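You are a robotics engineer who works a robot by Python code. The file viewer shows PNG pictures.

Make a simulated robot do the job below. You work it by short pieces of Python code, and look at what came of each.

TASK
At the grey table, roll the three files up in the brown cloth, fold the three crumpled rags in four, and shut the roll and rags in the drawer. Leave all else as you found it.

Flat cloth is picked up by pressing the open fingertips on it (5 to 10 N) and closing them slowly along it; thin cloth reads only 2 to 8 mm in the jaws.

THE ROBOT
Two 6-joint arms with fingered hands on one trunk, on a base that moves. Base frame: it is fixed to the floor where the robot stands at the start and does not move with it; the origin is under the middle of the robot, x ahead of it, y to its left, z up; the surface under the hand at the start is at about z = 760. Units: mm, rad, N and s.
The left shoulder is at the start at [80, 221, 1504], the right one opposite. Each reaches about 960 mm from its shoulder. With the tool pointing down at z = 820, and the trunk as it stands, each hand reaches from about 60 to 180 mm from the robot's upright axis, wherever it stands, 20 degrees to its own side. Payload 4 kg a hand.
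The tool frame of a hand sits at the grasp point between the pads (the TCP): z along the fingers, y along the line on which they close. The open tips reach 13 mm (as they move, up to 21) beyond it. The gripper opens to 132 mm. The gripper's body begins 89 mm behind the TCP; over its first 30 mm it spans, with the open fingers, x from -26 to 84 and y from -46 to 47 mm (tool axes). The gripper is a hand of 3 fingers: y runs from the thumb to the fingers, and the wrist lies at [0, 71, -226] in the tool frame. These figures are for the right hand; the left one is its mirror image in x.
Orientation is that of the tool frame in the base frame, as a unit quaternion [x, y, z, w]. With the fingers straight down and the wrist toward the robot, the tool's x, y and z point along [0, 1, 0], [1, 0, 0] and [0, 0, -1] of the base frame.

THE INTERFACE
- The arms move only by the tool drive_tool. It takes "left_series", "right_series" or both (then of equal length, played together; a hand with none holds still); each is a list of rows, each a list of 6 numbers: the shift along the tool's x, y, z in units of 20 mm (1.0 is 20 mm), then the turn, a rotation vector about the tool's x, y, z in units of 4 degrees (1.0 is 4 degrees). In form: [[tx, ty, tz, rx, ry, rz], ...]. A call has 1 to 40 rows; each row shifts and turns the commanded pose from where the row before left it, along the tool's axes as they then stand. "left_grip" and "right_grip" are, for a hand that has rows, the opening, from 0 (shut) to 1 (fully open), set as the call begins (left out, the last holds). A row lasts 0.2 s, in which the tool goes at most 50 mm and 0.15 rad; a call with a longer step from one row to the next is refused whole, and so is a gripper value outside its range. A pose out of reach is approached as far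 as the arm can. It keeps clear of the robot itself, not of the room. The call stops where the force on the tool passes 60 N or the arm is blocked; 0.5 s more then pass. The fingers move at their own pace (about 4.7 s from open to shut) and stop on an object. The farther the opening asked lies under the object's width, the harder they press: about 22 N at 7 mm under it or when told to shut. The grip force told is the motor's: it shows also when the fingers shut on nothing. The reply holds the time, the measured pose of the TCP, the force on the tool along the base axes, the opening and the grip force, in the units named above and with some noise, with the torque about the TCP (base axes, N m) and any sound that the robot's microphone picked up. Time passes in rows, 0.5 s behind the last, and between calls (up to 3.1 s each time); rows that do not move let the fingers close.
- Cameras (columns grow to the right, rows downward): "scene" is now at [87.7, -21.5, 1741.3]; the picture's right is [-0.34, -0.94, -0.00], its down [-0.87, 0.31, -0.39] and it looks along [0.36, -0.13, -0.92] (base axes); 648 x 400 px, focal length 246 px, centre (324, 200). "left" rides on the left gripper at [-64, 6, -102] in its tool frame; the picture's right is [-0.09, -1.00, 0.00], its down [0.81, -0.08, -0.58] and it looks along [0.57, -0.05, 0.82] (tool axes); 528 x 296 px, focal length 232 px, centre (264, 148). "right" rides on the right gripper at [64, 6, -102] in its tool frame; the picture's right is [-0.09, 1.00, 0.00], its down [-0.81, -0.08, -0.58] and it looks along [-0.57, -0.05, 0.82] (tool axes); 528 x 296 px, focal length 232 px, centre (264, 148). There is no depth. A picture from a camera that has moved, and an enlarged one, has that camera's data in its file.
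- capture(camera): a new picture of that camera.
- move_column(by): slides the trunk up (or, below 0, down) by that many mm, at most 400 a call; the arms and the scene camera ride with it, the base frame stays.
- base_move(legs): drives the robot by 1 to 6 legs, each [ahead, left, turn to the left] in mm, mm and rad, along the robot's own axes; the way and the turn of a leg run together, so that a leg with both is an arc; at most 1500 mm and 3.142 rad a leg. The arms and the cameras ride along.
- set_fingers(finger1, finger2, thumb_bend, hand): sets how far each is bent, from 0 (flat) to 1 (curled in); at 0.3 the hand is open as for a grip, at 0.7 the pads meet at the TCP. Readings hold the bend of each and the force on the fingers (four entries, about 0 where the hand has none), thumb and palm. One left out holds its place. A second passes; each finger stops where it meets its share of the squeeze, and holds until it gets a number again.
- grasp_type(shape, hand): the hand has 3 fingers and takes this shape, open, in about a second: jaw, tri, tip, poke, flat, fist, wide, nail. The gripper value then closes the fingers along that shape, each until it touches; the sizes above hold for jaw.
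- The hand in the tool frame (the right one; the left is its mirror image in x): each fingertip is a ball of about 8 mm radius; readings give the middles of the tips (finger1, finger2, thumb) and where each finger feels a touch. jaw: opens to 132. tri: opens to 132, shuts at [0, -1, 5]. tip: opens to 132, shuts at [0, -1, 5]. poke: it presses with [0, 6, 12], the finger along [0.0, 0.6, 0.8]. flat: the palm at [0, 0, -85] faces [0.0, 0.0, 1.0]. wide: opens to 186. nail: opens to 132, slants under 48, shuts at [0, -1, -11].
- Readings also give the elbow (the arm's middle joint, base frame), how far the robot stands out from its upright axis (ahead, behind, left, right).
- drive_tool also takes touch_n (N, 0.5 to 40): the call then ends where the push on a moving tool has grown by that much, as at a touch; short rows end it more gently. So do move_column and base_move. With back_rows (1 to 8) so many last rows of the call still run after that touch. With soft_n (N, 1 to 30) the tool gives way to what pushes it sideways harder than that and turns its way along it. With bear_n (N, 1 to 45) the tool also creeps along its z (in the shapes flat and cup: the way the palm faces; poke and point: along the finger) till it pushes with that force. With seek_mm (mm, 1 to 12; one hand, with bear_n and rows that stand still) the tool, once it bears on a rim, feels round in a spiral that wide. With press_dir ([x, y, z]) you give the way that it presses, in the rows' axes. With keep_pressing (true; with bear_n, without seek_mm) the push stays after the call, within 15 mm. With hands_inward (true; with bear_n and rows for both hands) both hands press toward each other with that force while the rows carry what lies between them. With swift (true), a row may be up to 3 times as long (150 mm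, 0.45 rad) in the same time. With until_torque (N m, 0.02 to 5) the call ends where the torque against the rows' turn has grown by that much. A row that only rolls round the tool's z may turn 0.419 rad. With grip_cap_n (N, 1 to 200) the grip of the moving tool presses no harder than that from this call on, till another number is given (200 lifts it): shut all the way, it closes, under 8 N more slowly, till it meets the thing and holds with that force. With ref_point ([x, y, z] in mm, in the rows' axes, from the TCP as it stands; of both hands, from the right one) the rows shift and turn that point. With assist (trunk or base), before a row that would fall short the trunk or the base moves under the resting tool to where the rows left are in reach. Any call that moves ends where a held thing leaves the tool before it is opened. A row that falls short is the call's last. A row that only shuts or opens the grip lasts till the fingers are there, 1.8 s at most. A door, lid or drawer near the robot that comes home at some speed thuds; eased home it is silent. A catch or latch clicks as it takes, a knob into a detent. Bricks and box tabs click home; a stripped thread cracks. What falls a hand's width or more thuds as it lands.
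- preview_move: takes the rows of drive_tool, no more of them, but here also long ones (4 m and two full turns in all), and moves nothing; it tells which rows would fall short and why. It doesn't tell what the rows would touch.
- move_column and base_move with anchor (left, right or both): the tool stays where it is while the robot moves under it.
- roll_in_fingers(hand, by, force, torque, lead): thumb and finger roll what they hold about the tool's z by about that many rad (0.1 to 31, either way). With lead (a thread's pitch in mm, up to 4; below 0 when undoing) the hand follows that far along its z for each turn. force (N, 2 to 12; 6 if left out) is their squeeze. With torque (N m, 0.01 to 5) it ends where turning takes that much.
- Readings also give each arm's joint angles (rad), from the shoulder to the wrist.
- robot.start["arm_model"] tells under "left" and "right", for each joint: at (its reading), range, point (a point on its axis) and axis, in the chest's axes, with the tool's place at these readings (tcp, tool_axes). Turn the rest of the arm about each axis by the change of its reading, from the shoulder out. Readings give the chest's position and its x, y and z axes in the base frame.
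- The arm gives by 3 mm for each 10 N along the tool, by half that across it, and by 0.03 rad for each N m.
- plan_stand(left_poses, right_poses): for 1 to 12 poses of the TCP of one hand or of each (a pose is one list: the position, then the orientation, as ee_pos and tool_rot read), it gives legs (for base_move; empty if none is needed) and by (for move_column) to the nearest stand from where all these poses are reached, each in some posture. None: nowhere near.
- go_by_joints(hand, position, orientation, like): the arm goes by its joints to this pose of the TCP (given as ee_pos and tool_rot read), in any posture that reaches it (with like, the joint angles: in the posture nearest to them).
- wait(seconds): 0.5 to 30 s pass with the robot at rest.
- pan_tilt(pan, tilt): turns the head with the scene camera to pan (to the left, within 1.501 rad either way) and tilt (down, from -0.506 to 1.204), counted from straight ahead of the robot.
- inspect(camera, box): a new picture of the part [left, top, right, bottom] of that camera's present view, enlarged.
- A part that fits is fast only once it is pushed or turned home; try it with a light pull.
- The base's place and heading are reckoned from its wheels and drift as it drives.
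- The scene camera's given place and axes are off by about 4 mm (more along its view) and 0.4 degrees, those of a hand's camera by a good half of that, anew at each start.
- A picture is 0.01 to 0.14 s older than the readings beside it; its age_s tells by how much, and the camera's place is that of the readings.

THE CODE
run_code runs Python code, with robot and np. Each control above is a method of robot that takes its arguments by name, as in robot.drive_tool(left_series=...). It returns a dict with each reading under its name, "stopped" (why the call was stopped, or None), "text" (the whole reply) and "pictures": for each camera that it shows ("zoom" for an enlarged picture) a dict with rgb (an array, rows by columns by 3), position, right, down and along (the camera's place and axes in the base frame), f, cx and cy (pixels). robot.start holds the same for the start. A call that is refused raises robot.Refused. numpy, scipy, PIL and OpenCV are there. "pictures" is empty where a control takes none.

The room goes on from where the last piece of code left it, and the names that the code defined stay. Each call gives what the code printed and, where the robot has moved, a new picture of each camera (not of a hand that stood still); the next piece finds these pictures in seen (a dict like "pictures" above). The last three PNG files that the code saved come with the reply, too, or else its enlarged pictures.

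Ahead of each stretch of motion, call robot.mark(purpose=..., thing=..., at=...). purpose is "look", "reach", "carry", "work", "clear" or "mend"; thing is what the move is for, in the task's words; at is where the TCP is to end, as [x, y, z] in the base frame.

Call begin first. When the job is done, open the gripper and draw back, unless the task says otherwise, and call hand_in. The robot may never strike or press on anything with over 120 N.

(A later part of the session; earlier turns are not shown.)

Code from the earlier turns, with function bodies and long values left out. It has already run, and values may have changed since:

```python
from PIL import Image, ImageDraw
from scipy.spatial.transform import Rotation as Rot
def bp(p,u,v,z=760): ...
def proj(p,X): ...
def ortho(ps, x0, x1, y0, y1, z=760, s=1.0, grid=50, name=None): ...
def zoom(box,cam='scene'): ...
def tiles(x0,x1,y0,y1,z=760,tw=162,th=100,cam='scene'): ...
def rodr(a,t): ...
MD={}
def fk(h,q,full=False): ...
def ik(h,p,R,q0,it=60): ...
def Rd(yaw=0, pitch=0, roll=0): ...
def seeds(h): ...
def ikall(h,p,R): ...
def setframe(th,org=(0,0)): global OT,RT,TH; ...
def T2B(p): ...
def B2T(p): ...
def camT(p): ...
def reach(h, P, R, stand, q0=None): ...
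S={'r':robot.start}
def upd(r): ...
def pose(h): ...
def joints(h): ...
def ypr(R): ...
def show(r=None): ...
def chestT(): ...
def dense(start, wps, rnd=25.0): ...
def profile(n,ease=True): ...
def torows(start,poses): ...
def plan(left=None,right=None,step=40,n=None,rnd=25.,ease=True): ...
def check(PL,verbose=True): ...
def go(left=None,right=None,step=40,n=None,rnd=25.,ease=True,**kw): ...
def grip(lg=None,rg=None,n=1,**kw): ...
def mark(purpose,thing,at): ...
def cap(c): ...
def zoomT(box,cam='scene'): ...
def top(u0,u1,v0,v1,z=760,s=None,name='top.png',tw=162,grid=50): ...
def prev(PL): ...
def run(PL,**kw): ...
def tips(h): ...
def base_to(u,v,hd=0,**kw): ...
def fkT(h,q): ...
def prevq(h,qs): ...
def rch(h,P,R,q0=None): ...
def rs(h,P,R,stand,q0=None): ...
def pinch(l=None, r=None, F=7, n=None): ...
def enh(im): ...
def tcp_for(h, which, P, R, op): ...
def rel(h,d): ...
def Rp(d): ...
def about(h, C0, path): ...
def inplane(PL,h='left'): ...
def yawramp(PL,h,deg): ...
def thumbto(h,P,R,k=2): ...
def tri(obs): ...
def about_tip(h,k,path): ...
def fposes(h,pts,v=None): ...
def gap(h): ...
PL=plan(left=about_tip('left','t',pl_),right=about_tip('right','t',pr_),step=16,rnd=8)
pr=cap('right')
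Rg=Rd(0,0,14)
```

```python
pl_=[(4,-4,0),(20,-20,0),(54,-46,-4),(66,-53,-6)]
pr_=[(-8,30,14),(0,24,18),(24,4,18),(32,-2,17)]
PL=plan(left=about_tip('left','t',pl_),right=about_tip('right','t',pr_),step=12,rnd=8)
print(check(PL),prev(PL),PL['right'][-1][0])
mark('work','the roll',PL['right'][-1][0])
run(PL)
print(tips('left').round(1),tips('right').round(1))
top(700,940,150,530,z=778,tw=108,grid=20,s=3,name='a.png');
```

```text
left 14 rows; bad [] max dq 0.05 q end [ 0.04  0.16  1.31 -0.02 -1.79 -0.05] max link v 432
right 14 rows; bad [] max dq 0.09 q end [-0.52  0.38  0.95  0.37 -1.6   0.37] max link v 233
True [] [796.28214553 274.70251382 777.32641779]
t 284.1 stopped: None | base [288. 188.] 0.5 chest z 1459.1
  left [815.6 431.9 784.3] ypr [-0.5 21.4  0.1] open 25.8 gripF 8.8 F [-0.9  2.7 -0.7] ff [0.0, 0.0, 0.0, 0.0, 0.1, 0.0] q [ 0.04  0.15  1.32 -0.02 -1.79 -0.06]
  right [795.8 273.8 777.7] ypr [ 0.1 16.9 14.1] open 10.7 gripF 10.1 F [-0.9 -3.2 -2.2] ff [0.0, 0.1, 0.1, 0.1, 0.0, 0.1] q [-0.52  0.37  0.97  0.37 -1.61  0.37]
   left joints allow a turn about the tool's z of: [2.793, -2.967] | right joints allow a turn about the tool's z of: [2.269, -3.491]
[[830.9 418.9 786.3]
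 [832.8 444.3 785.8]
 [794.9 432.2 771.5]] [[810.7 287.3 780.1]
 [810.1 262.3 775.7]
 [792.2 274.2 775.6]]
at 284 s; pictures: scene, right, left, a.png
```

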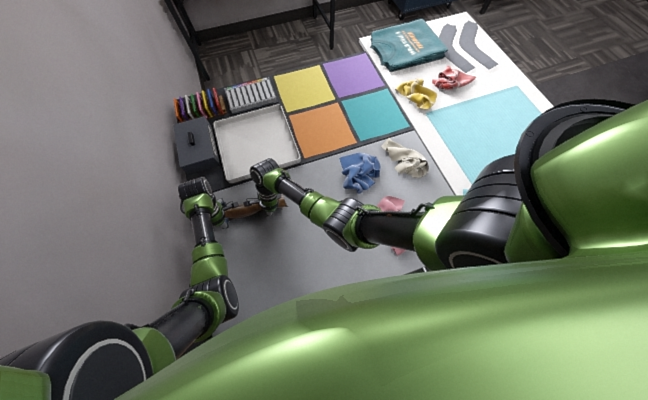

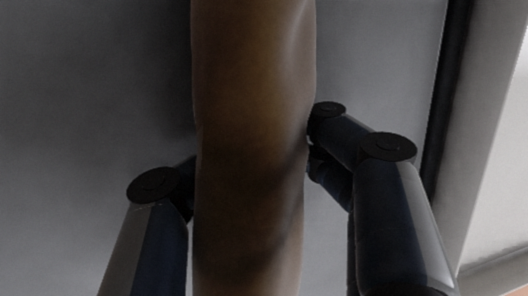

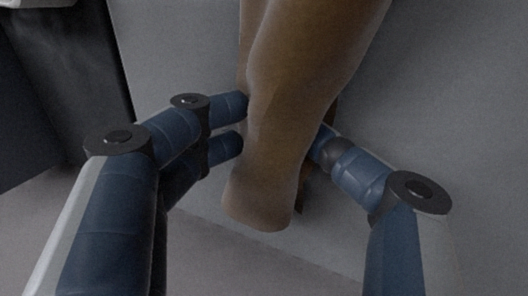

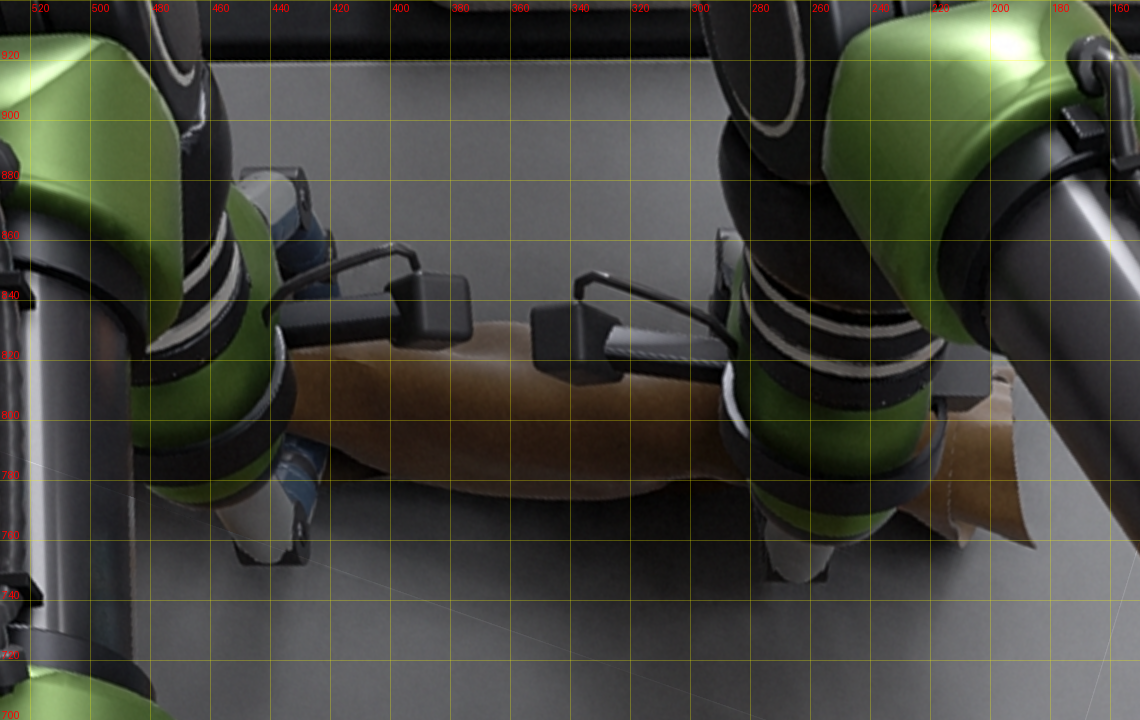

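```python
mark('clear','the roll',[798,274,835])
go(left=[([815,431,780.5],Rd(0,12))],right=[([797,275,778.5],Rd(0,8,13))],lg=36,rg=34,n=4)
go(left=[([814,431,779],Rd(0,6))],right=[([798,275,780],Rd(0,4,13))],lg=58,rg=62,n=4)
go(left=[([812,431,815],Rd(0,14)),([730,436,850],Rd(0,30))],right=[([797,272,818],Rd(0,10,10)),([715,235,850],Rd(0,30,0))],lg=66,rg=76,step=28,rnd=15,grip_cap_n=200)
top(700,940,150,530,z=776,tw=108,grid=20,s=3,name='a.png');
```

```text
t 285.5 stopped: None | base [288. 188.] 0.5 chest z 1459.0
  left [815.4 430.9 780.4] ypr [ 0.4 11.7 -0.1] open 36.3 gripF 0.0 F [-0.3  0.9  3.1] ff [0.0, 0.0, 0.0, 0.0, 0.1, 0.0] q [ 0.04  0.28  1.14 -0.02 -1.91 -0.04]
  right [797.3 275.9 778.4] ypr [-0.1  7.9 12.9] open 33.4 gripF 6.7 F [-0.2 -0.4 -0.6] ff [0.1, 0.0, 0.0, 0.0, 0.0, 0.0] q [-0.5   0.52  0.72  0.42 -1.67  0.36]
   left joints allow a turn about the tool's z of: [2.967, -3.142] | right joints allow a turn about the tool's z of: [2.443, -3.491]
t 287.0 stopped: None | base [288. 188.] 0.5 chest z 1459.0
  left [813.5 430.7 779.1] ypr [-0.   5.8  0.2] open 60.9 gripF 0.0 F [-1.4  0.6  2.3] ff [0.1, 0.1, 0.0, 0.1, 0.0, 0.1] q [ 0.04  0.35  1.01 -0.03 -1.96 -0.04]
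  right [797.8 275.3 780.1] ypr [-0.1  4.2 13. ] open 55.4 gripF 6.7 F [-0.2  0.6 -0.8] ff [0.0, 0.0, 0.0, 0.0, 0.1, 0.0] q [-0.48  0.6   0.58  0.44 -1.67  0.33]
   left joints allow a turn about the tool's z of: [2.967, -2.967] | right joints allow a turn about the tool's z of: [2.443, -3.491]
t 289.4 stopped: None | base [288. 188.] 0.5 chest z 1459.1
  left [730.9 435.6 849.4] ypr [-0.1 30.4 -0.1] open 65.9 gripF 0.0 F [ 0.5  0.4 -0.3] ff [0.0, 0.1, 0.0, 0.1, 0.1, 0.0] q [ 0.08 -0.19  1.86 -0.01 -1.84 -0.09]
  right [715.2 234.1 850.5] ypr [ 0.4 30.  -0.2] open 76.6 gripF 0.1 F [-0.  -0.4 -0.8] ff [0.0, 0.0, 0.0, 0.0, 0.0, 0.0] q [-0.73  0.04  1.63  0.12 -1.8   0.75]
   left joints allow a turn about the tool's z of: [2.793, -2.269] | right joints allow a turn about the tool's z of: [2.094, -3.84]
at 289 s; pictures: scene, right, left, a.png
```

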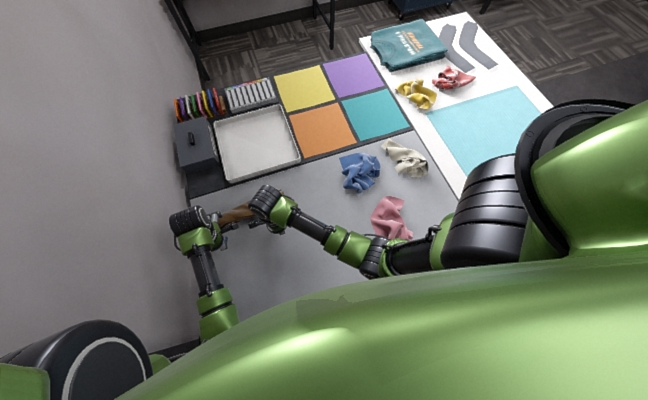

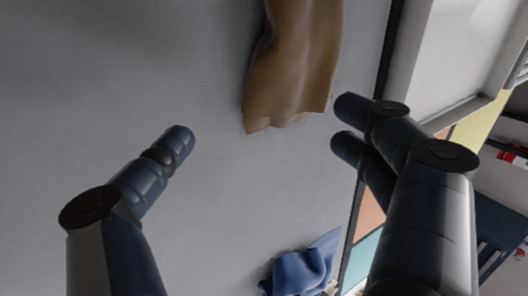

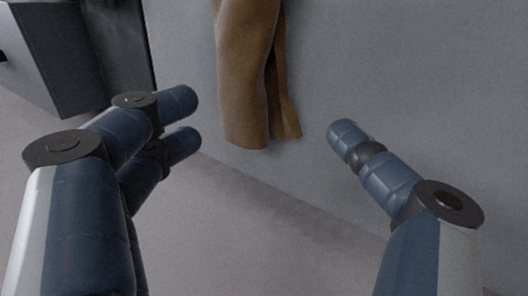

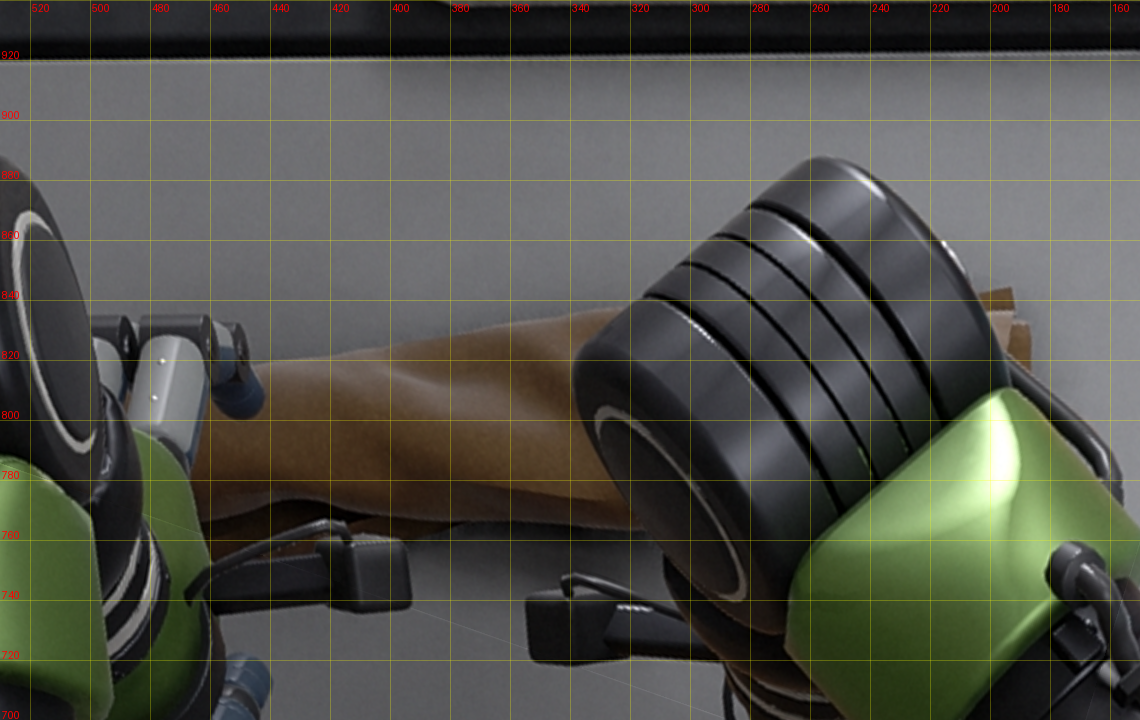

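```python
def look(P,half=150,name='a.png',k=2,cam='scene',e=True):
    p=cap(cam);c=proj(p,P);dist=np.linalg.norm(np.array(P)-p['position']);w=half*p['f']/dist*1.25
    h_,w_=p['rgb'].shape[:2]
    z=zoomT([max(c[0]-w*1.3,0),max(c[1]-w*0.8,0),min(c[0]+w*1.3,w_),min(c[1]+w*0.8,h_)],cam)
    im=enh(z['rgb']) if e else z['rgb']
    Image.fromarray(im).resize((im.shape[1]*k,im.shape[0]*k),Image.BICUBIC).save(name);return z
V1={}
V1['pink']=look([560,-190,775],150,'a.png')
V1['blue']=look([815,-155,775],130,'b.png')
V1['beige']=look([815,-370,775],130,'c.png')
```

```text
at 289 s; pictures: a.png, b.png, c.png
```

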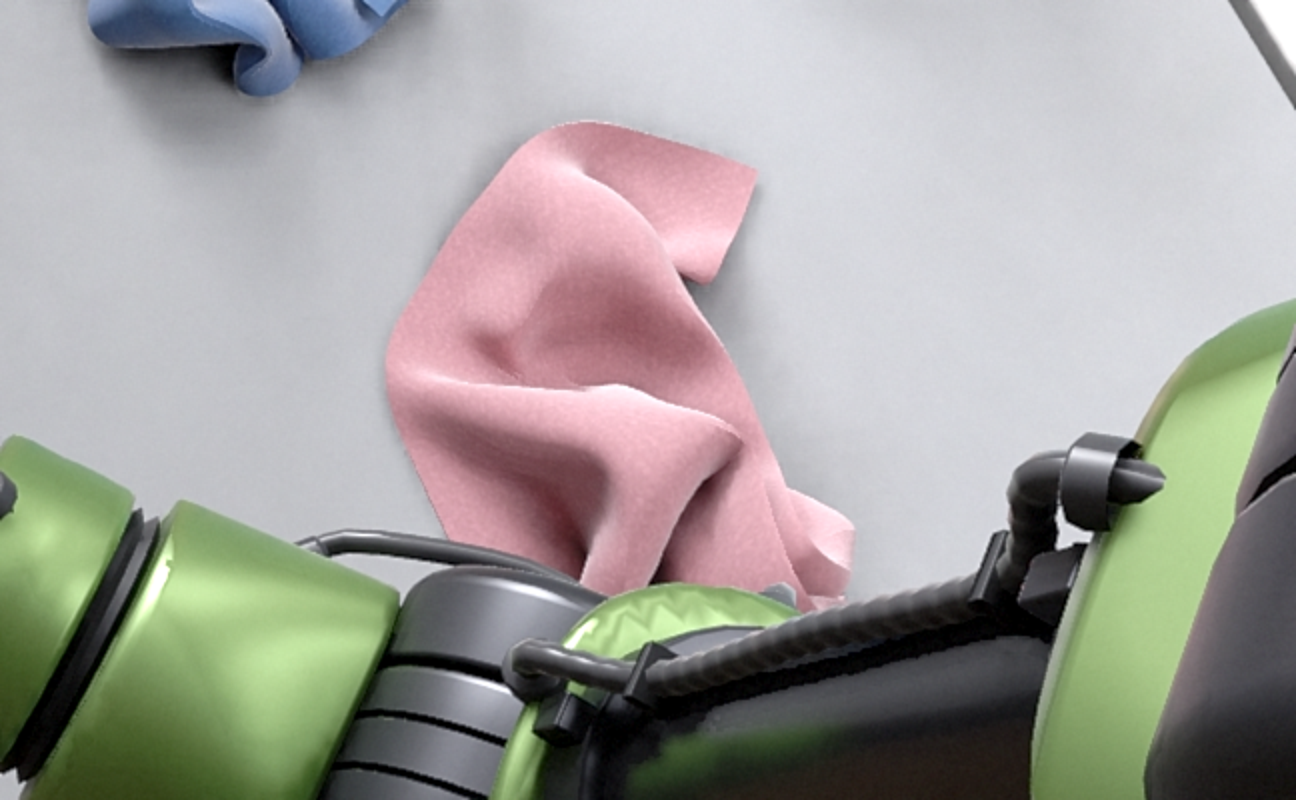

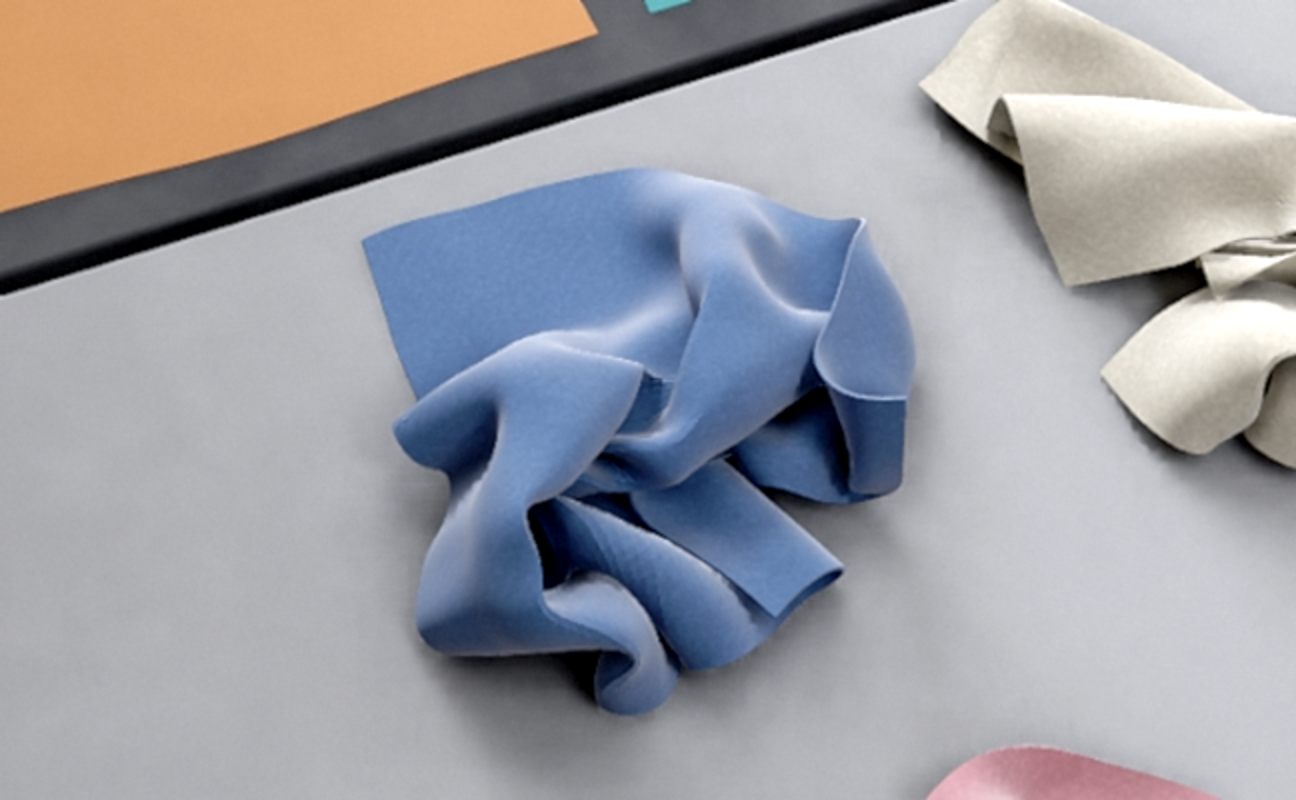

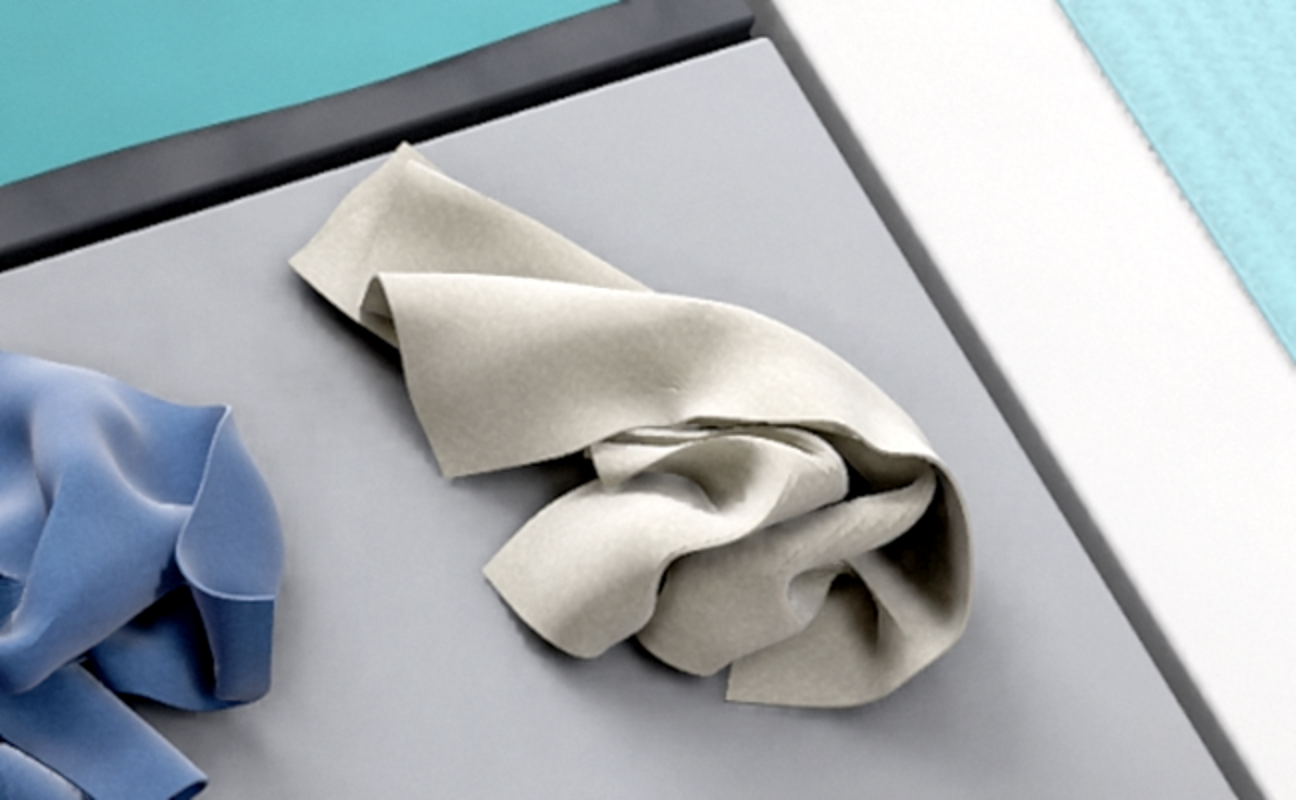

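```python
def standnow():
    c,Rc=chestT();return (c[0]-2,c[1],c[2])
def Ro(h,P,yaw,lean=0,stand=None):
    st=stand or standnow();sv=st[1]+(221 if h=='left' else -221)
    az=np.arctan2(P[1]-sv,P[0]-st[0]-80)
    ax=np.array([np.sin(az),-np.cos(az),0])
    return Rot.from_rotvec(ax*np.radians(lean)).as_matrix()@Rd(yaw)
def W(h,lst,stand=None): return [(np.array(w[:3],float),Ro(h,w[:3],w[3],w[4] if len(w)>4 else 0,stand)) for w in lst]
def margin(h,q):
    m=MD[h]['rng'];s=1 if h=='right' else -1
    a=np.minimum(q-m[:,0],m[:,1]-q);a[2]-=0.25
    b=max(q[1]+0.38,0.12-q[0]*s)
    return min(a.min(),b)
def simpath(h,stand,lst,q0=None,start=None,step=45):
    # follow waypoints (u,v,z,yaw,lean) in the model; gives worst margin, largest joint step, joints at the end
    wp=W(h,lst,stand);c=np.array([stand[0]+2,stand[1],stand[2]])
    q=joints(h) if q0 is None else q0
    p,R=fk(h,q);f,L=dense((p+c,R),wp,10);n=int(L/step)+1;mm=9;dq=0;at=None
    for t in np.arange(1,n+1)/n:
        p,R=f(t*L);q2,ok=ik(h,p-c,R,q,25)
        m=margin(h,q2) if ok else -1
        if m<mm:mm=m;at=p.round()
        dq=max(dq,np.abs(q2-q).max());q=q2
    return round(mm,2),round(dq,2),q.round(2),at
for st in[(130,-185,1459),(130,-185,1504),(160,-185,1480),(100,-185,1459),(100,-185,1420)]:
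    print(st)
    print('  L',simpath('left',st,[(520,0,880,70,15),(534,-133,830,135,5),(534,-133,775,135),(520,-110,900,100,20),(520,-80,1080,60,45),(400,-80,930,50,25),(470,-80,880,45,20),(520,-80,780,45,0)]))
    print('  R',simpath('right',st,[(600,-200,880,-45,15),(626,-237,830,-90,5),(626,-237,775,-90),(590,-280,900,-70,20),(520,-320,1080,-60,45),(400,-320,930,-50,25),(470,-320,880,-45,20),(520,-320,780,-45,0)]))
```

```text
(130, -185, 1459)
  L (np.float64(-0.22), np.float64(0.26), array([-0.18, -0.02,  1.47,  0.58, -1.85,  1.02]), array([ 519.,  -80., 1076.]))
  R (np.float64(-0.23), np.float64(0.26), array([-0.1 , -0.03,  1.48,  0.55, -1.89,  0.94]), array([ 521., -319., 1075.]))
(130, -185, 1504)
  L (np.float64(-0.11), np.float64(0.29), array([-0.18,  0.02,  1.29,  0.57, -1.73,  0.94]), array([ 519.,  -80., 1076.]))
  R (np.float64(-0.12), np.float64(0.29), array([-0.1 ,  0.01,  1.3 ,  0.53, -1.77,  0.87]), array([ 521., -319., 1075.]))
(160, -185, 1480)
  L (np.float64(-0.22), np.float64(0.26), array([-0.2 , -0.08,  1.48,  0.58, -1.79,  1.  ]), array([ 519.,  -80., 1076.]))
  R (np.float64(-0.23), np.float64(0.26), array([-0.11, -0.1 ,  1.49,  0.55, -1.84,  0.92]), array([ 521., -319., 1075.]))
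(100, -185, 1459)
  L (np.float64(-0.16), np.float64(0.28), array([-0.17,  0.06,  1.38,  0.58, -1.84,  1.  ]), array([ 519.,  -80., 1076.]))
  R (np.float64(-0.17), np.float64(0.28), array([-0.09,  0.05,  1.39,  0.55, -1.89,  0.93]), array([ 521., -319., 1075.]))
(100, -185, 1420)
  L (np.float64(-0.24), np.float64(0.26), array([-0.17,  0.04,  1.52,  0.6 , -1.94,  1.07]), array([ 519.,  -80., 1076.]))
  R (-1, np.float64(0.26), array([-0.09,  0.03,  1.53,  0.57, -1.99,  1.  ]), array([ 521., -319., 1075.]))
at 289 s; pictures: none, as the robot has not moved
```

```python
show()
p=cap('scene')
from PIL import Image
Image.fromarray(p['rgb']).resize((1296,800),Image.LANCZOS).save('s.png')
```

```text
t 289.4 stopped: None | base [288. 188.] 0.5 chest z 1459.1
  left [730.9 435.6 849.4] ypr [-0.1 30.4 -0.1] open 65.9 gripF 0.0 F [ 0.5  0.4 -0.3] ff [0.0, 0.1, 0.0, 0.1, 0.1, 0.0] q [ 0.08 -0.19  1.86 -0.01 -1.84 -0.09]
  right [715.2 234.1 850.5] ypr [ 0.4 30.  -0.2] open 76.6 gripF 0.1 F [-0.  -0.4 -0.8] ff [0.0, 0.0, 0.0, 0.0, 0.0, 0.0] q [-0.73  0.04  1.63  0.12 -1.8   0.75]
   left joints allow a turn about the tool's z of: [2.793, -2.269] | right joints allow a turn about the tool's z of: [2.094, -3.84]
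at 289 s; pictures: s.png
```

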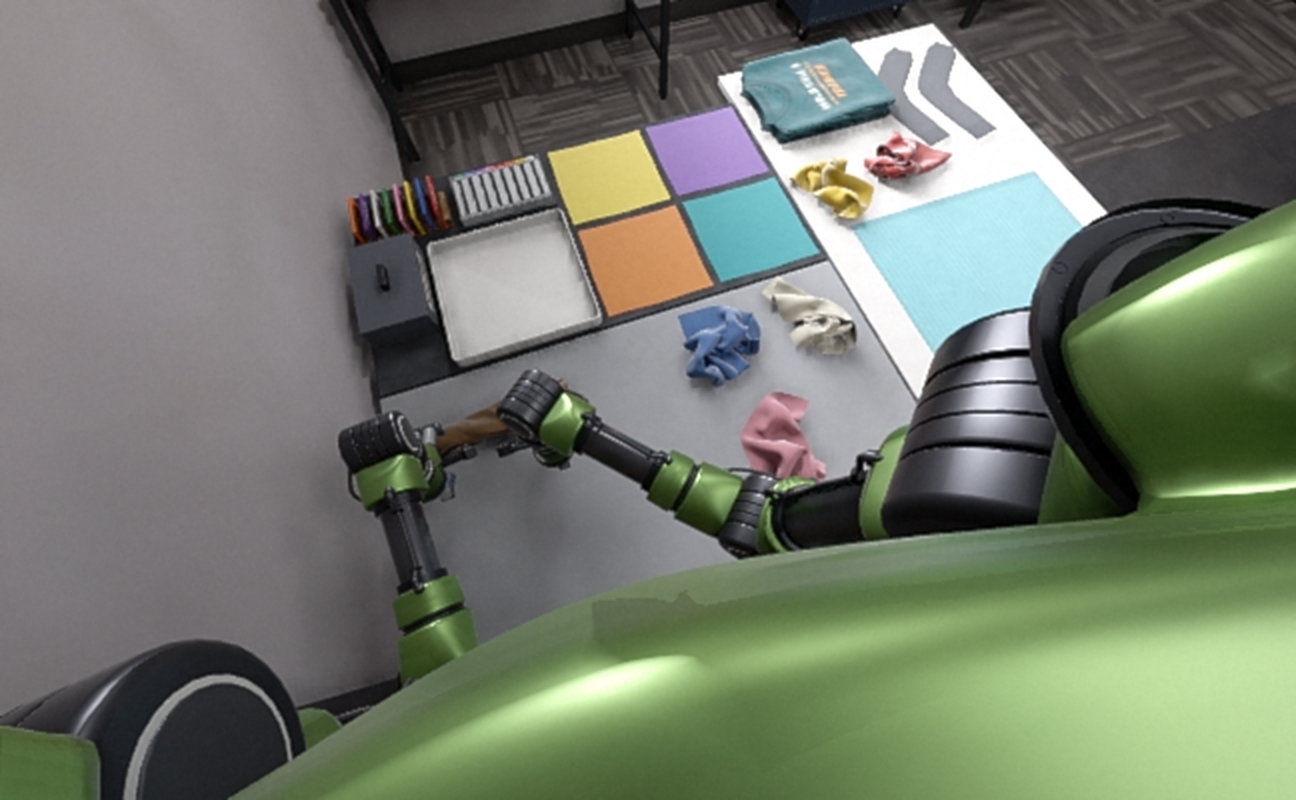

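```python
for k in ['pink']:
    Image.fromarray(enh(V1[k]['rgb'])).resize((1296,800),Image.BICUBIC).save('v1.png')
top(420,720,-330,-50,z=765,name='top.png',tw=108,grid=50)
z=look([560,-190,770],170,'a.png')
```

```text
at 289 s; pictures: v1.png, top.png, a.png
```

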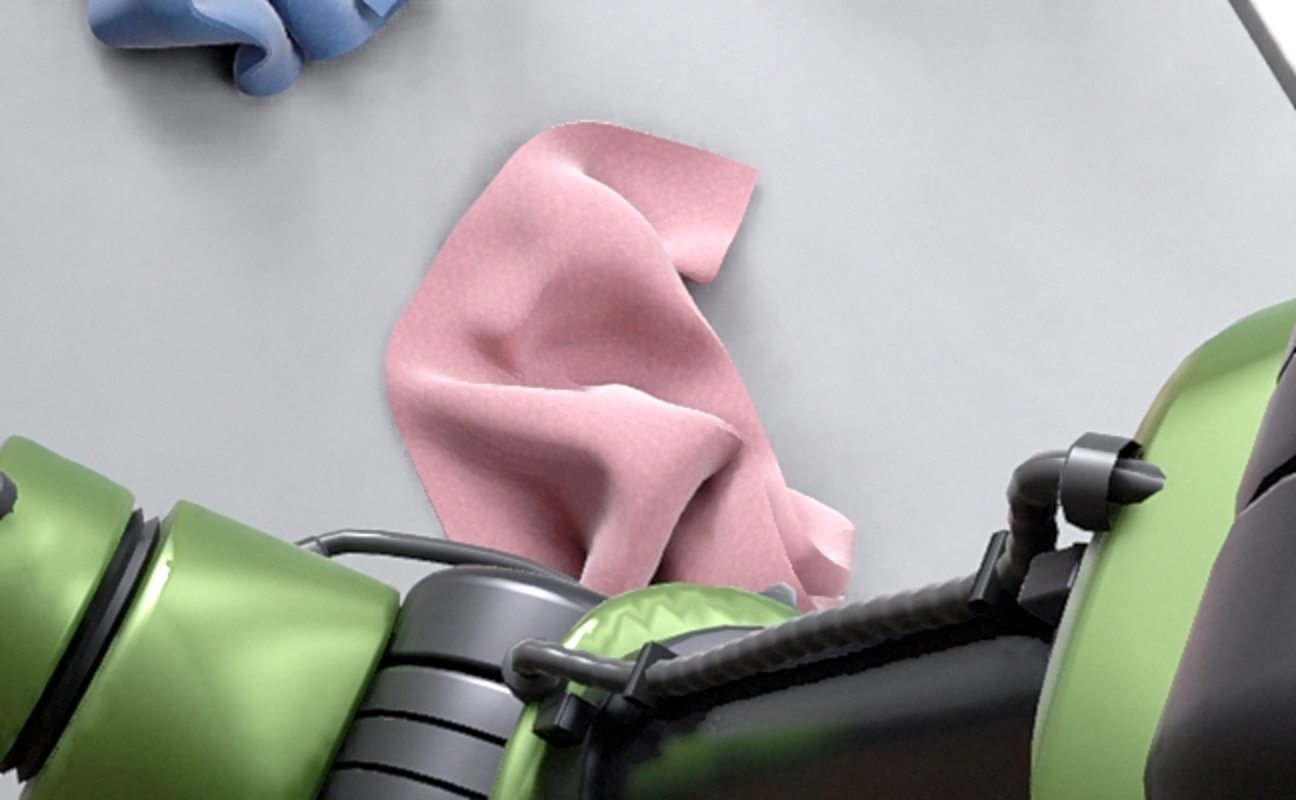

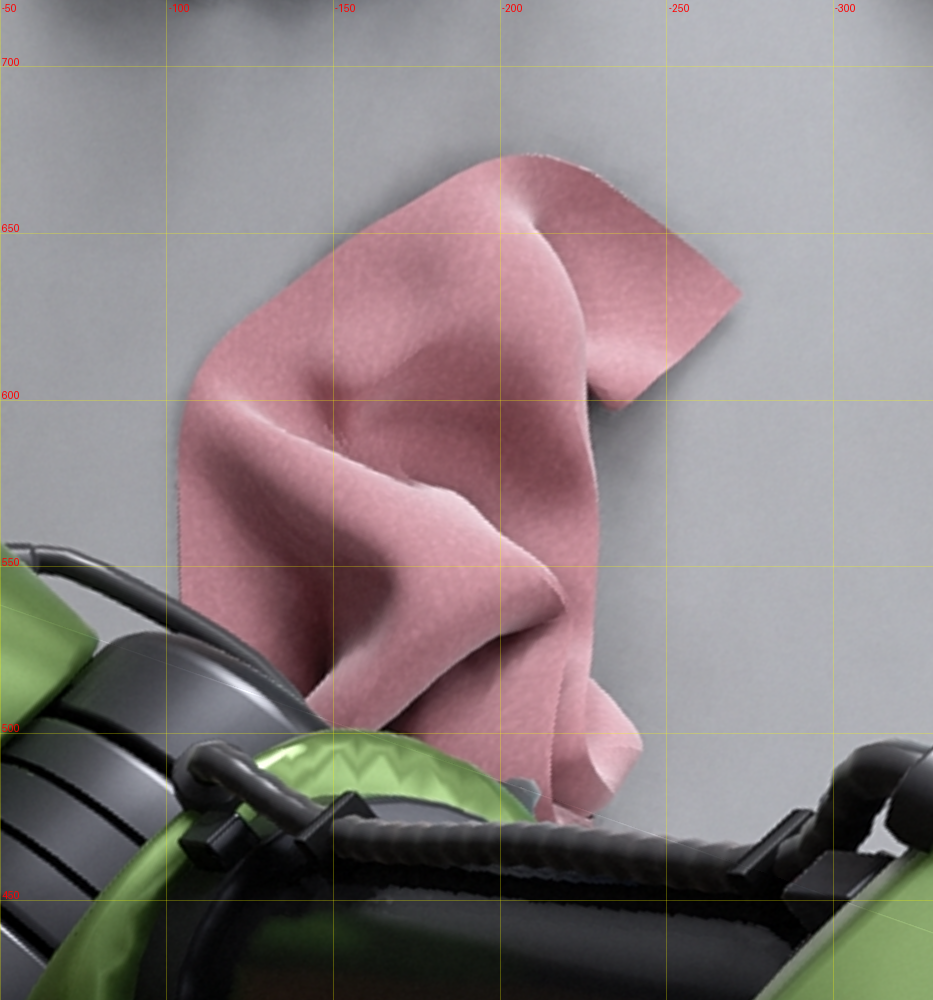

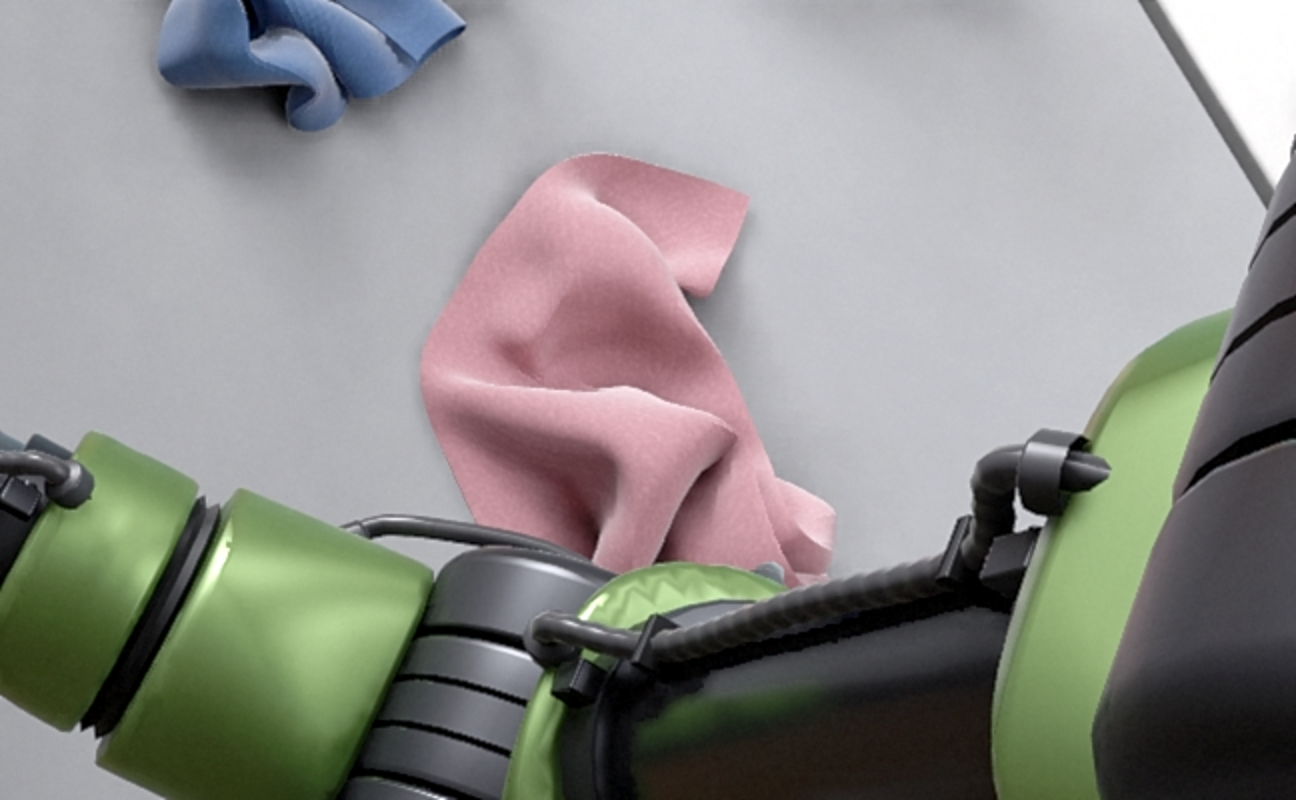

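```python
def bestq(h,P,R,stand,q0=None):
    q,ok=reach(h,P,R,stand,q0)
    return (margin(h,q) if ok else -1),q
# minimal/maximal lean for right hand, yaw -45, at v = V-120
for cz in (1588,1520,1460):
    print('chest',cz)
    for z in (776,820,880,960,1060):
        row=[]
        for x in (200,260,320,380,440,500,560,620,680):
            st=(0,0,cz);P=[x,-120,z]
            good=[l for l in range(-20,81,5) if bestq('right',P,Ro('right',P,-45,l,st),st,np.array([-0.2,0,1.4,0,-1.6,0.8]))[0]>0.05]
            row.append('%d:%s'%(x,(good[0],good[-1]) if good else '-'))
        print(' z',z,' '.join(row))
print(MD['right']['rng'],MD['left']['rng'])
```

```text
chest 1588
 z 776 200:(-20, 65) 260:(-20, 65) 320:(-20, 70) 380:(-10, 70) 440:(0, 65) 500:(15, 60) 560:- 620:- 680:-
 z 820 200:(-20, 75) 260:(-20, 80) 320:(-20, 80) 380:(-20, 80) 440:(-10, 80) 500:(5, 75) 560:(15, 70) 620:(40, 50) 680:-
 z 880 200:(-20, 20) 260:(-20, 30) 320:(-15, 40) 380:(-20, 50) 440:(-20, 80) 500:(-10, 80) 560:(0, 80) 620:(15, 80) 680:(35, 65)
 z 960 200:(-10, 20) 260:(0, 30) 320:(5, 40) 380:(5, 50) 440:(5, 65) 500:(0, 80) 560:(-10, 80) 620:(0, 80) 680:(15, 80)
 z 1060 200:- 260:- 320:(20, 20) 380:(25, 50) 440:(25, 65) 500:(25, 80) 560:(20, 80) 620:(15, 80) 680:(0, 80)
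chest 1520
 z 776 200:(-20, 80) 260:(-20, 80) 320:(-20, 80) 380:(-20, 80) 440:(-15, 80) 500:(-5, 80) 560:(10, 75) 620:(25, 65) 680:-
 z 820 200:(-20, 20) 260:(-15, 30) 320:(-15, 40) 380:(-15, 50) 440:(-20, 80) 500:(-10, 80) 560:(0, 80) 620:(15, 80) 680:(35, 70)
 z 880 200:(-10, 20) 260:(-5, 30) 320:(0, 40) 380:(5, 50) 440:(5, 65) 500:(0, 80) 560:(-10, 80) 620:(5, 80) 680:(20, 80)
 z 960 200:- 260:(10, 30) 320:(15, 40) 380:(20, 50) 440:(20, 65) 500:(20, 80) 560:(15, 80) 620:(-10, 80) 680:(5, 80)
 z 1060 200:- 260:- 320:- 380:- 440:(35, 65) 500:(35, 80) 560:(30, 80) 620:(30, 80) 680:(20, 80)
chest 1460
 z 776 200:(-20, 20) 260:(-15, 30) 320:(-10, 40) 380:(-10, 50) 440:(-15, 80) 500:(-15, 80) 560:(0, 80) 620:(10, 80) 680:(30, 75)
 z 820 200:(-10, 20) 260:(-5, 30) 320:(0, 40) 380:(5, 50) 440:(5, 65) 500:(0, 80) 560:(-10, 80) 620:(5, 80) 680:(20, 80)
 z 880 200:(0, 20) 260:(10, 30) 320:(10, 40) 380:(15, 50) 440:(15, 65) 500:(15, 80) 560:(10, 80) 620:(-5, 80) 680:(10, 80)
 z 960 200:- 260:- 320:- 380:(25, 50) 440:(30, 65) 500:(30, 80) 560:(25, 80) 620:(20, 80) 680:(0, 80)
 z 1060 200:- 260:- 320:- 380:- 440:- 500:(40, 80) 560:(40, 80) 620:(40, 80) 680:(35, 80)
[[-1.8675   1.8675 ]
 [-1.15192  2.16421]
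 [ 0.03491  2.56563]
 [-2.86234  2.86234]
 [-2.00713  2.00713]
 [-3.00197  3.00197]] [[-1.8675   1.8675 ]
 [-1.15192  2.16421]
 [ 0.03491  2.56563]
 [-2.86234  2.86234]
 [-2.00713  2.00713]
 [-3.00197  3.00197]]
at 289 s; pictures: none, as the robot has not moved
```

```python
st=(172,-185,1570)
L=[(534,-133,830,135,0),(534,-133,775,135,0),(540,-130,850,125,8),(580,-95,980,75,25),(610,-80,1060,45,35),(560,-80,985,45,25),(400,-80,830,45,5),(480,-80,870,45,10),(570,-80,810,45,3),(580,-80,776,45,0)]
R_=[(626,-237,830,-90,0),(626,-237,775,-90,0),(626,-240,850,-85,8),(618,-290,980,-60,25),(610,-320,1060,-45,35),(560,-320,985,-45,25),(400,-320,830,-45,5),(480,-320,870,-45,10),(570,-320,810,-45,3),(580,-320,776,-45,0)]
for k in range(1,len(L)+1):
    print(k,simpath('left',st,L[:k]),simpath('right',st,R_[:k]))
```

```text
1 (np.float64(0.14), np.float64(0.21), array([-0.48, -0.24,  1.5 ,  0.35, -0.61,  2.62]), array([ 543., -111.,  845.])) (np.float64(0.24), np.float64(0.09), array([-0.25,  0.1 ,  1.15,  0.75, -1.16,  1.54]), array([ 601., -148.,  953.]))
2 (np.float64(0.14), np.float64(0.21), array([-0.48, -0.16,  1.25,  0.46, -0.45,  2.48]), array([ 542., -114.,  843.])) (np.float64(0.24), np.float64(0.27), array([-0.25,  0.21,  0.81,  0.83, -1.  ,  1.37]), array([ 601., -148.,  953.]))
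3 (np.float64(0.08), np.float64(0.2), array([-0.4 , -0.3 ,  1.58,  0.65, -0.62,  2.15]), array([ 540., -130.,  850.])) (np.float64(0.24), np.float64(0.24), array([-0.23,  0.01,  1.3 ,  0.79, -1.19,  1.4 ]), array([ 601., -148.,  953.]))
4 (np.float64(0.04), np.float64(0.2), array([-0.11, -0.32,  1.94,  0.82, -1.39,  1.2 ]), array([ 563., -110.,  924.])) (np.float64(0.2), np.float64(0.26), array([-0.08, -0.19,  1.86,  0.72, -1.59,  1.02]), array([ 618., -290.,  980.]))
5 (np.float64(0.03), np.float64(0.19), array([-0.09, -0.25,  2.13,  0.66, -1.74,  0.84]), array([ 564., -109.,  928.])) (np.float64(0.13), np.float64(0.29), array([-0.01, -0.27,  2.14,  0.63, -1.78,  0.78]), array([ 610., -320., 1060.]))
6 (np.float64(0.03), np.float64(0.19), array([-0.12, -0.3 ,  1.99,  0.64, -1.72,  0.85]), array([ 564., -109.,  928.])) (np.float64(0.13), np.float64(0.28), array([-0.03, -0.32,  2.  ,  0.6 , -1.76,  0.78]), array([ 608., -320., 1055.]))
7 (np.float64(-0.03), np.float64(0.19), array([-0.29, -0.41,  1.62,  0.63, -1.53,  0.91]), array([400., -80., 830.])) (np.float64(0.13), np.float64(0.28), array([-0.14, -0.43,  1.64,  0.57, -1.6 ,  0.79]), array([ 607., -320., 1054.]))
8 (np.float64(-0.03), np.float64(0.19), array([-0.2 , -0.31,  1.68,  0.61, -1.63,  0.88]), array([432., -80., 861.])) (np.float64(0.13), np.float64(0.28), array([-0.09, -0.33,  1.7 ,  0.56, -1.69,  0.79]), array([ 606., -320., 1054.]))
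9 (np.float64(-0.04), np.float64(0.26), array([-0.17,  0.05,  1.14,  0.56, -1.59,  0.84]), array([419., -80., 849.])) (np.float64(0.13), np.float64(0.27), array([-0.09,  0.04,  1.15,  0.53, -1.63,  0.77]), array([ 599., -320., 1043.]))
10 (np.float64(-0.03), np.float64(0.36), array([-0.18,  0.19,  0.84,  0.56, -1.49,  0.78]), array([425., -80., 854.])) (np.float64(0.13), np.float64(0.36), array([-0.09,  0.18,  0.85,  0.52, -1.53,  0.72]), array([ 602., -320., 1048.]))
at 289 s; pictures: none, as the robot has not moved
```

```python
st=(140,-185,1555)
print(simpath('left',st,L),simpath('right',st,R_))
mark('reach','pink rag',[583,60,945])
r=upd(robot.move_column(by=96));show()
base_to(140,-185)
r=upd(robot.pan_tilt(pan=0.0,tilt=1.204))
p=cap('scene');Image.fromarray(p['rgb']).resize((1296,800),Image.LANCZOS).save('s.png')
```

```text
(np.float64(0.03), np.float64(0.39), array([-0.16,  0.27,  0.78,  0.55, -1.52,  0.78]), array([425., -80., 854.])) (np.float64(0.16), np.float64(0.38), array([-0.08,  0.26,  0.8 ,  0.51, -1.56,  0.73]), array([ 551., -320.,  976.]))
t 291.1 stopped: None | base [288. 188.] 0.5 chest z 1554.9
  left [730.1 435.7 944.1] ypr [-0.1 30.4 -0.1] open 65.9 gripF 0.1 F [-0.1 -0.1 -0.6] ff [0.0, 0.0, 0.1, 0.0, 0.0, 0.0] q [ 0.08 -0.19  1.86 -0.01 -1.84 -0.09]
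  right [715.2 233.7 945.7] ypr [ 0.4 30.  -0.2] open 76.6 gripF 0.0 F [-0.5 -0.5 -1.1] ff [0.1, 0.0, 0.0, 0.0, 0.0, 0.0] q [-0.73  0.04  1.63  0.12 -1.8   0.75]
t 293.4 stopped: None | base [ 135. -174.] -0.2 chest z 1554.9
  left [579.9  62.9 946.4] ypr [-0.8 30.4  0.3] open 65.9 gripF 0.2 F [-0.3  0.2 -0.4] ff [0.1, 0.0, 0.0, 0.0, 0.0, 0.0] q [ 0.08 -0.19  1.86 -0.01 -1.84 -0.09]
  right [ 563.4 -138.8  947.2] ypr [-0.3 30.1  0. ] open 76.6 gripF 0.1 F [-0.  -1.5 -0.3] ff [0.0, 0.0, 0.0, 0.1, 0.0, 0.0] q [-0.73  0.04  1.63  0.12 -1.8   0.75]
at 295 s; pictures: scene, right, left, s.png
```

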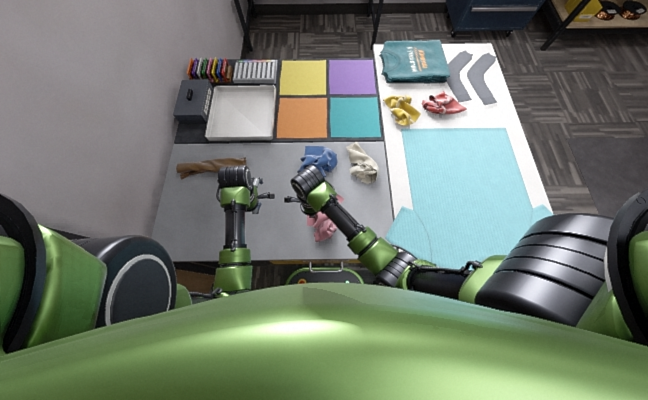

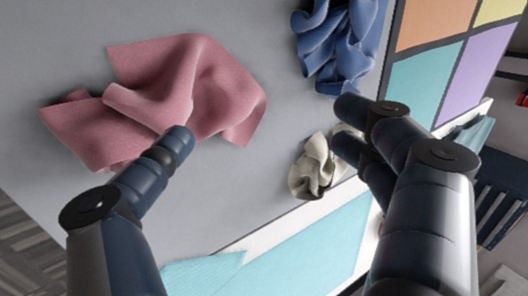

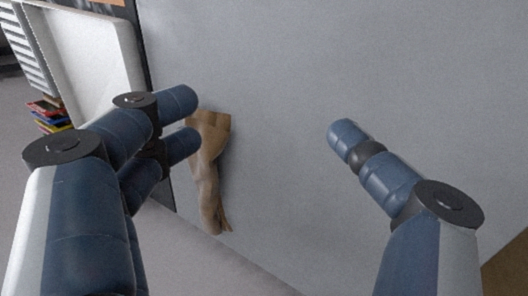

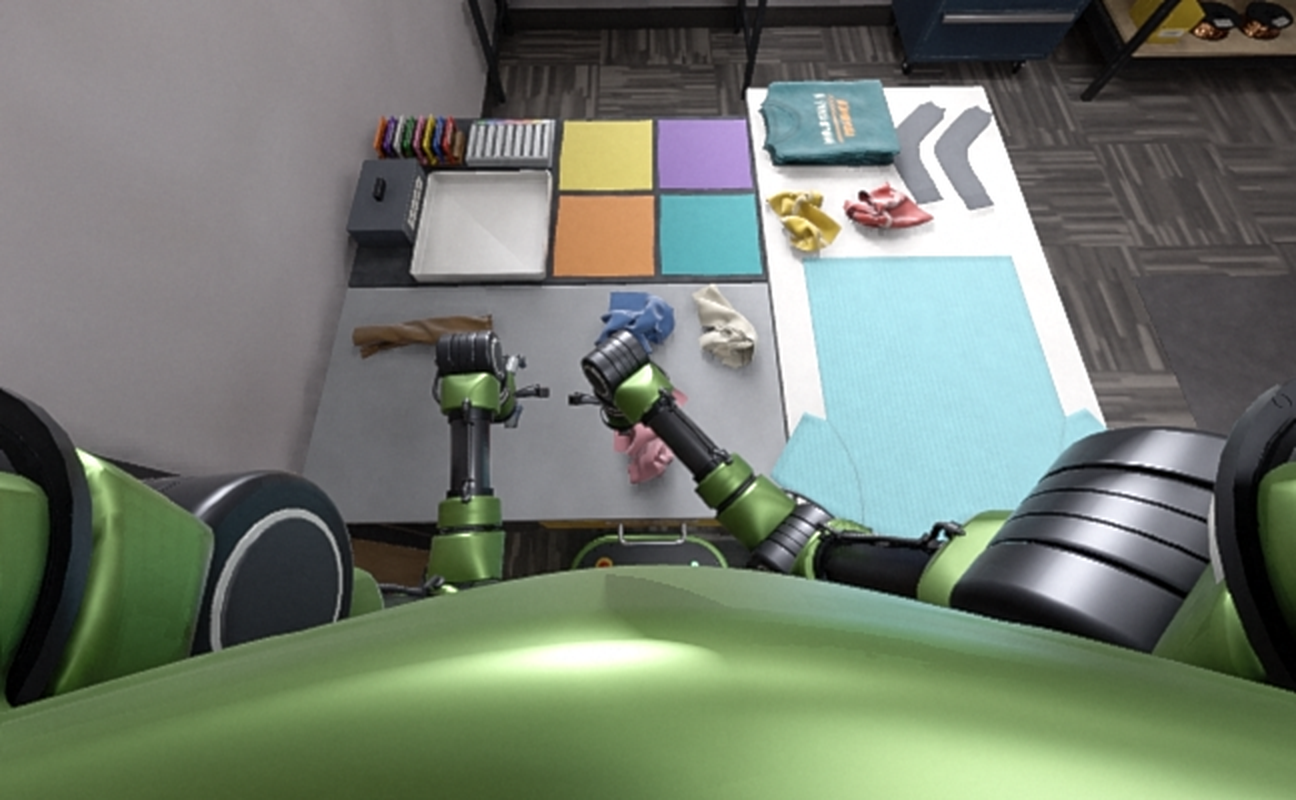

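```python
V2={}
V2['blue']=look([815,-160,780],140,'b.png')
V2['beige']=look([815,-370,780],140,'b.png')
V2['roll']=look([800,345,780],170,'roll.png')
V2['pink_s']=look([560,-190,770],170,'a.png')
V2['pink_r']=zoomT([20,10,300,200],'right')
z=V2['pink_r'];im=enh(z['rgb']);Image.fromarray(im).resize((im.shape[1]*2,im.shape[0]*2),Image.BICUBIC).save('r.png');print(im.shape)
```

```text
(296, 528, 3)
at 295 s; pictures: roll.png, a.png, r.png
```

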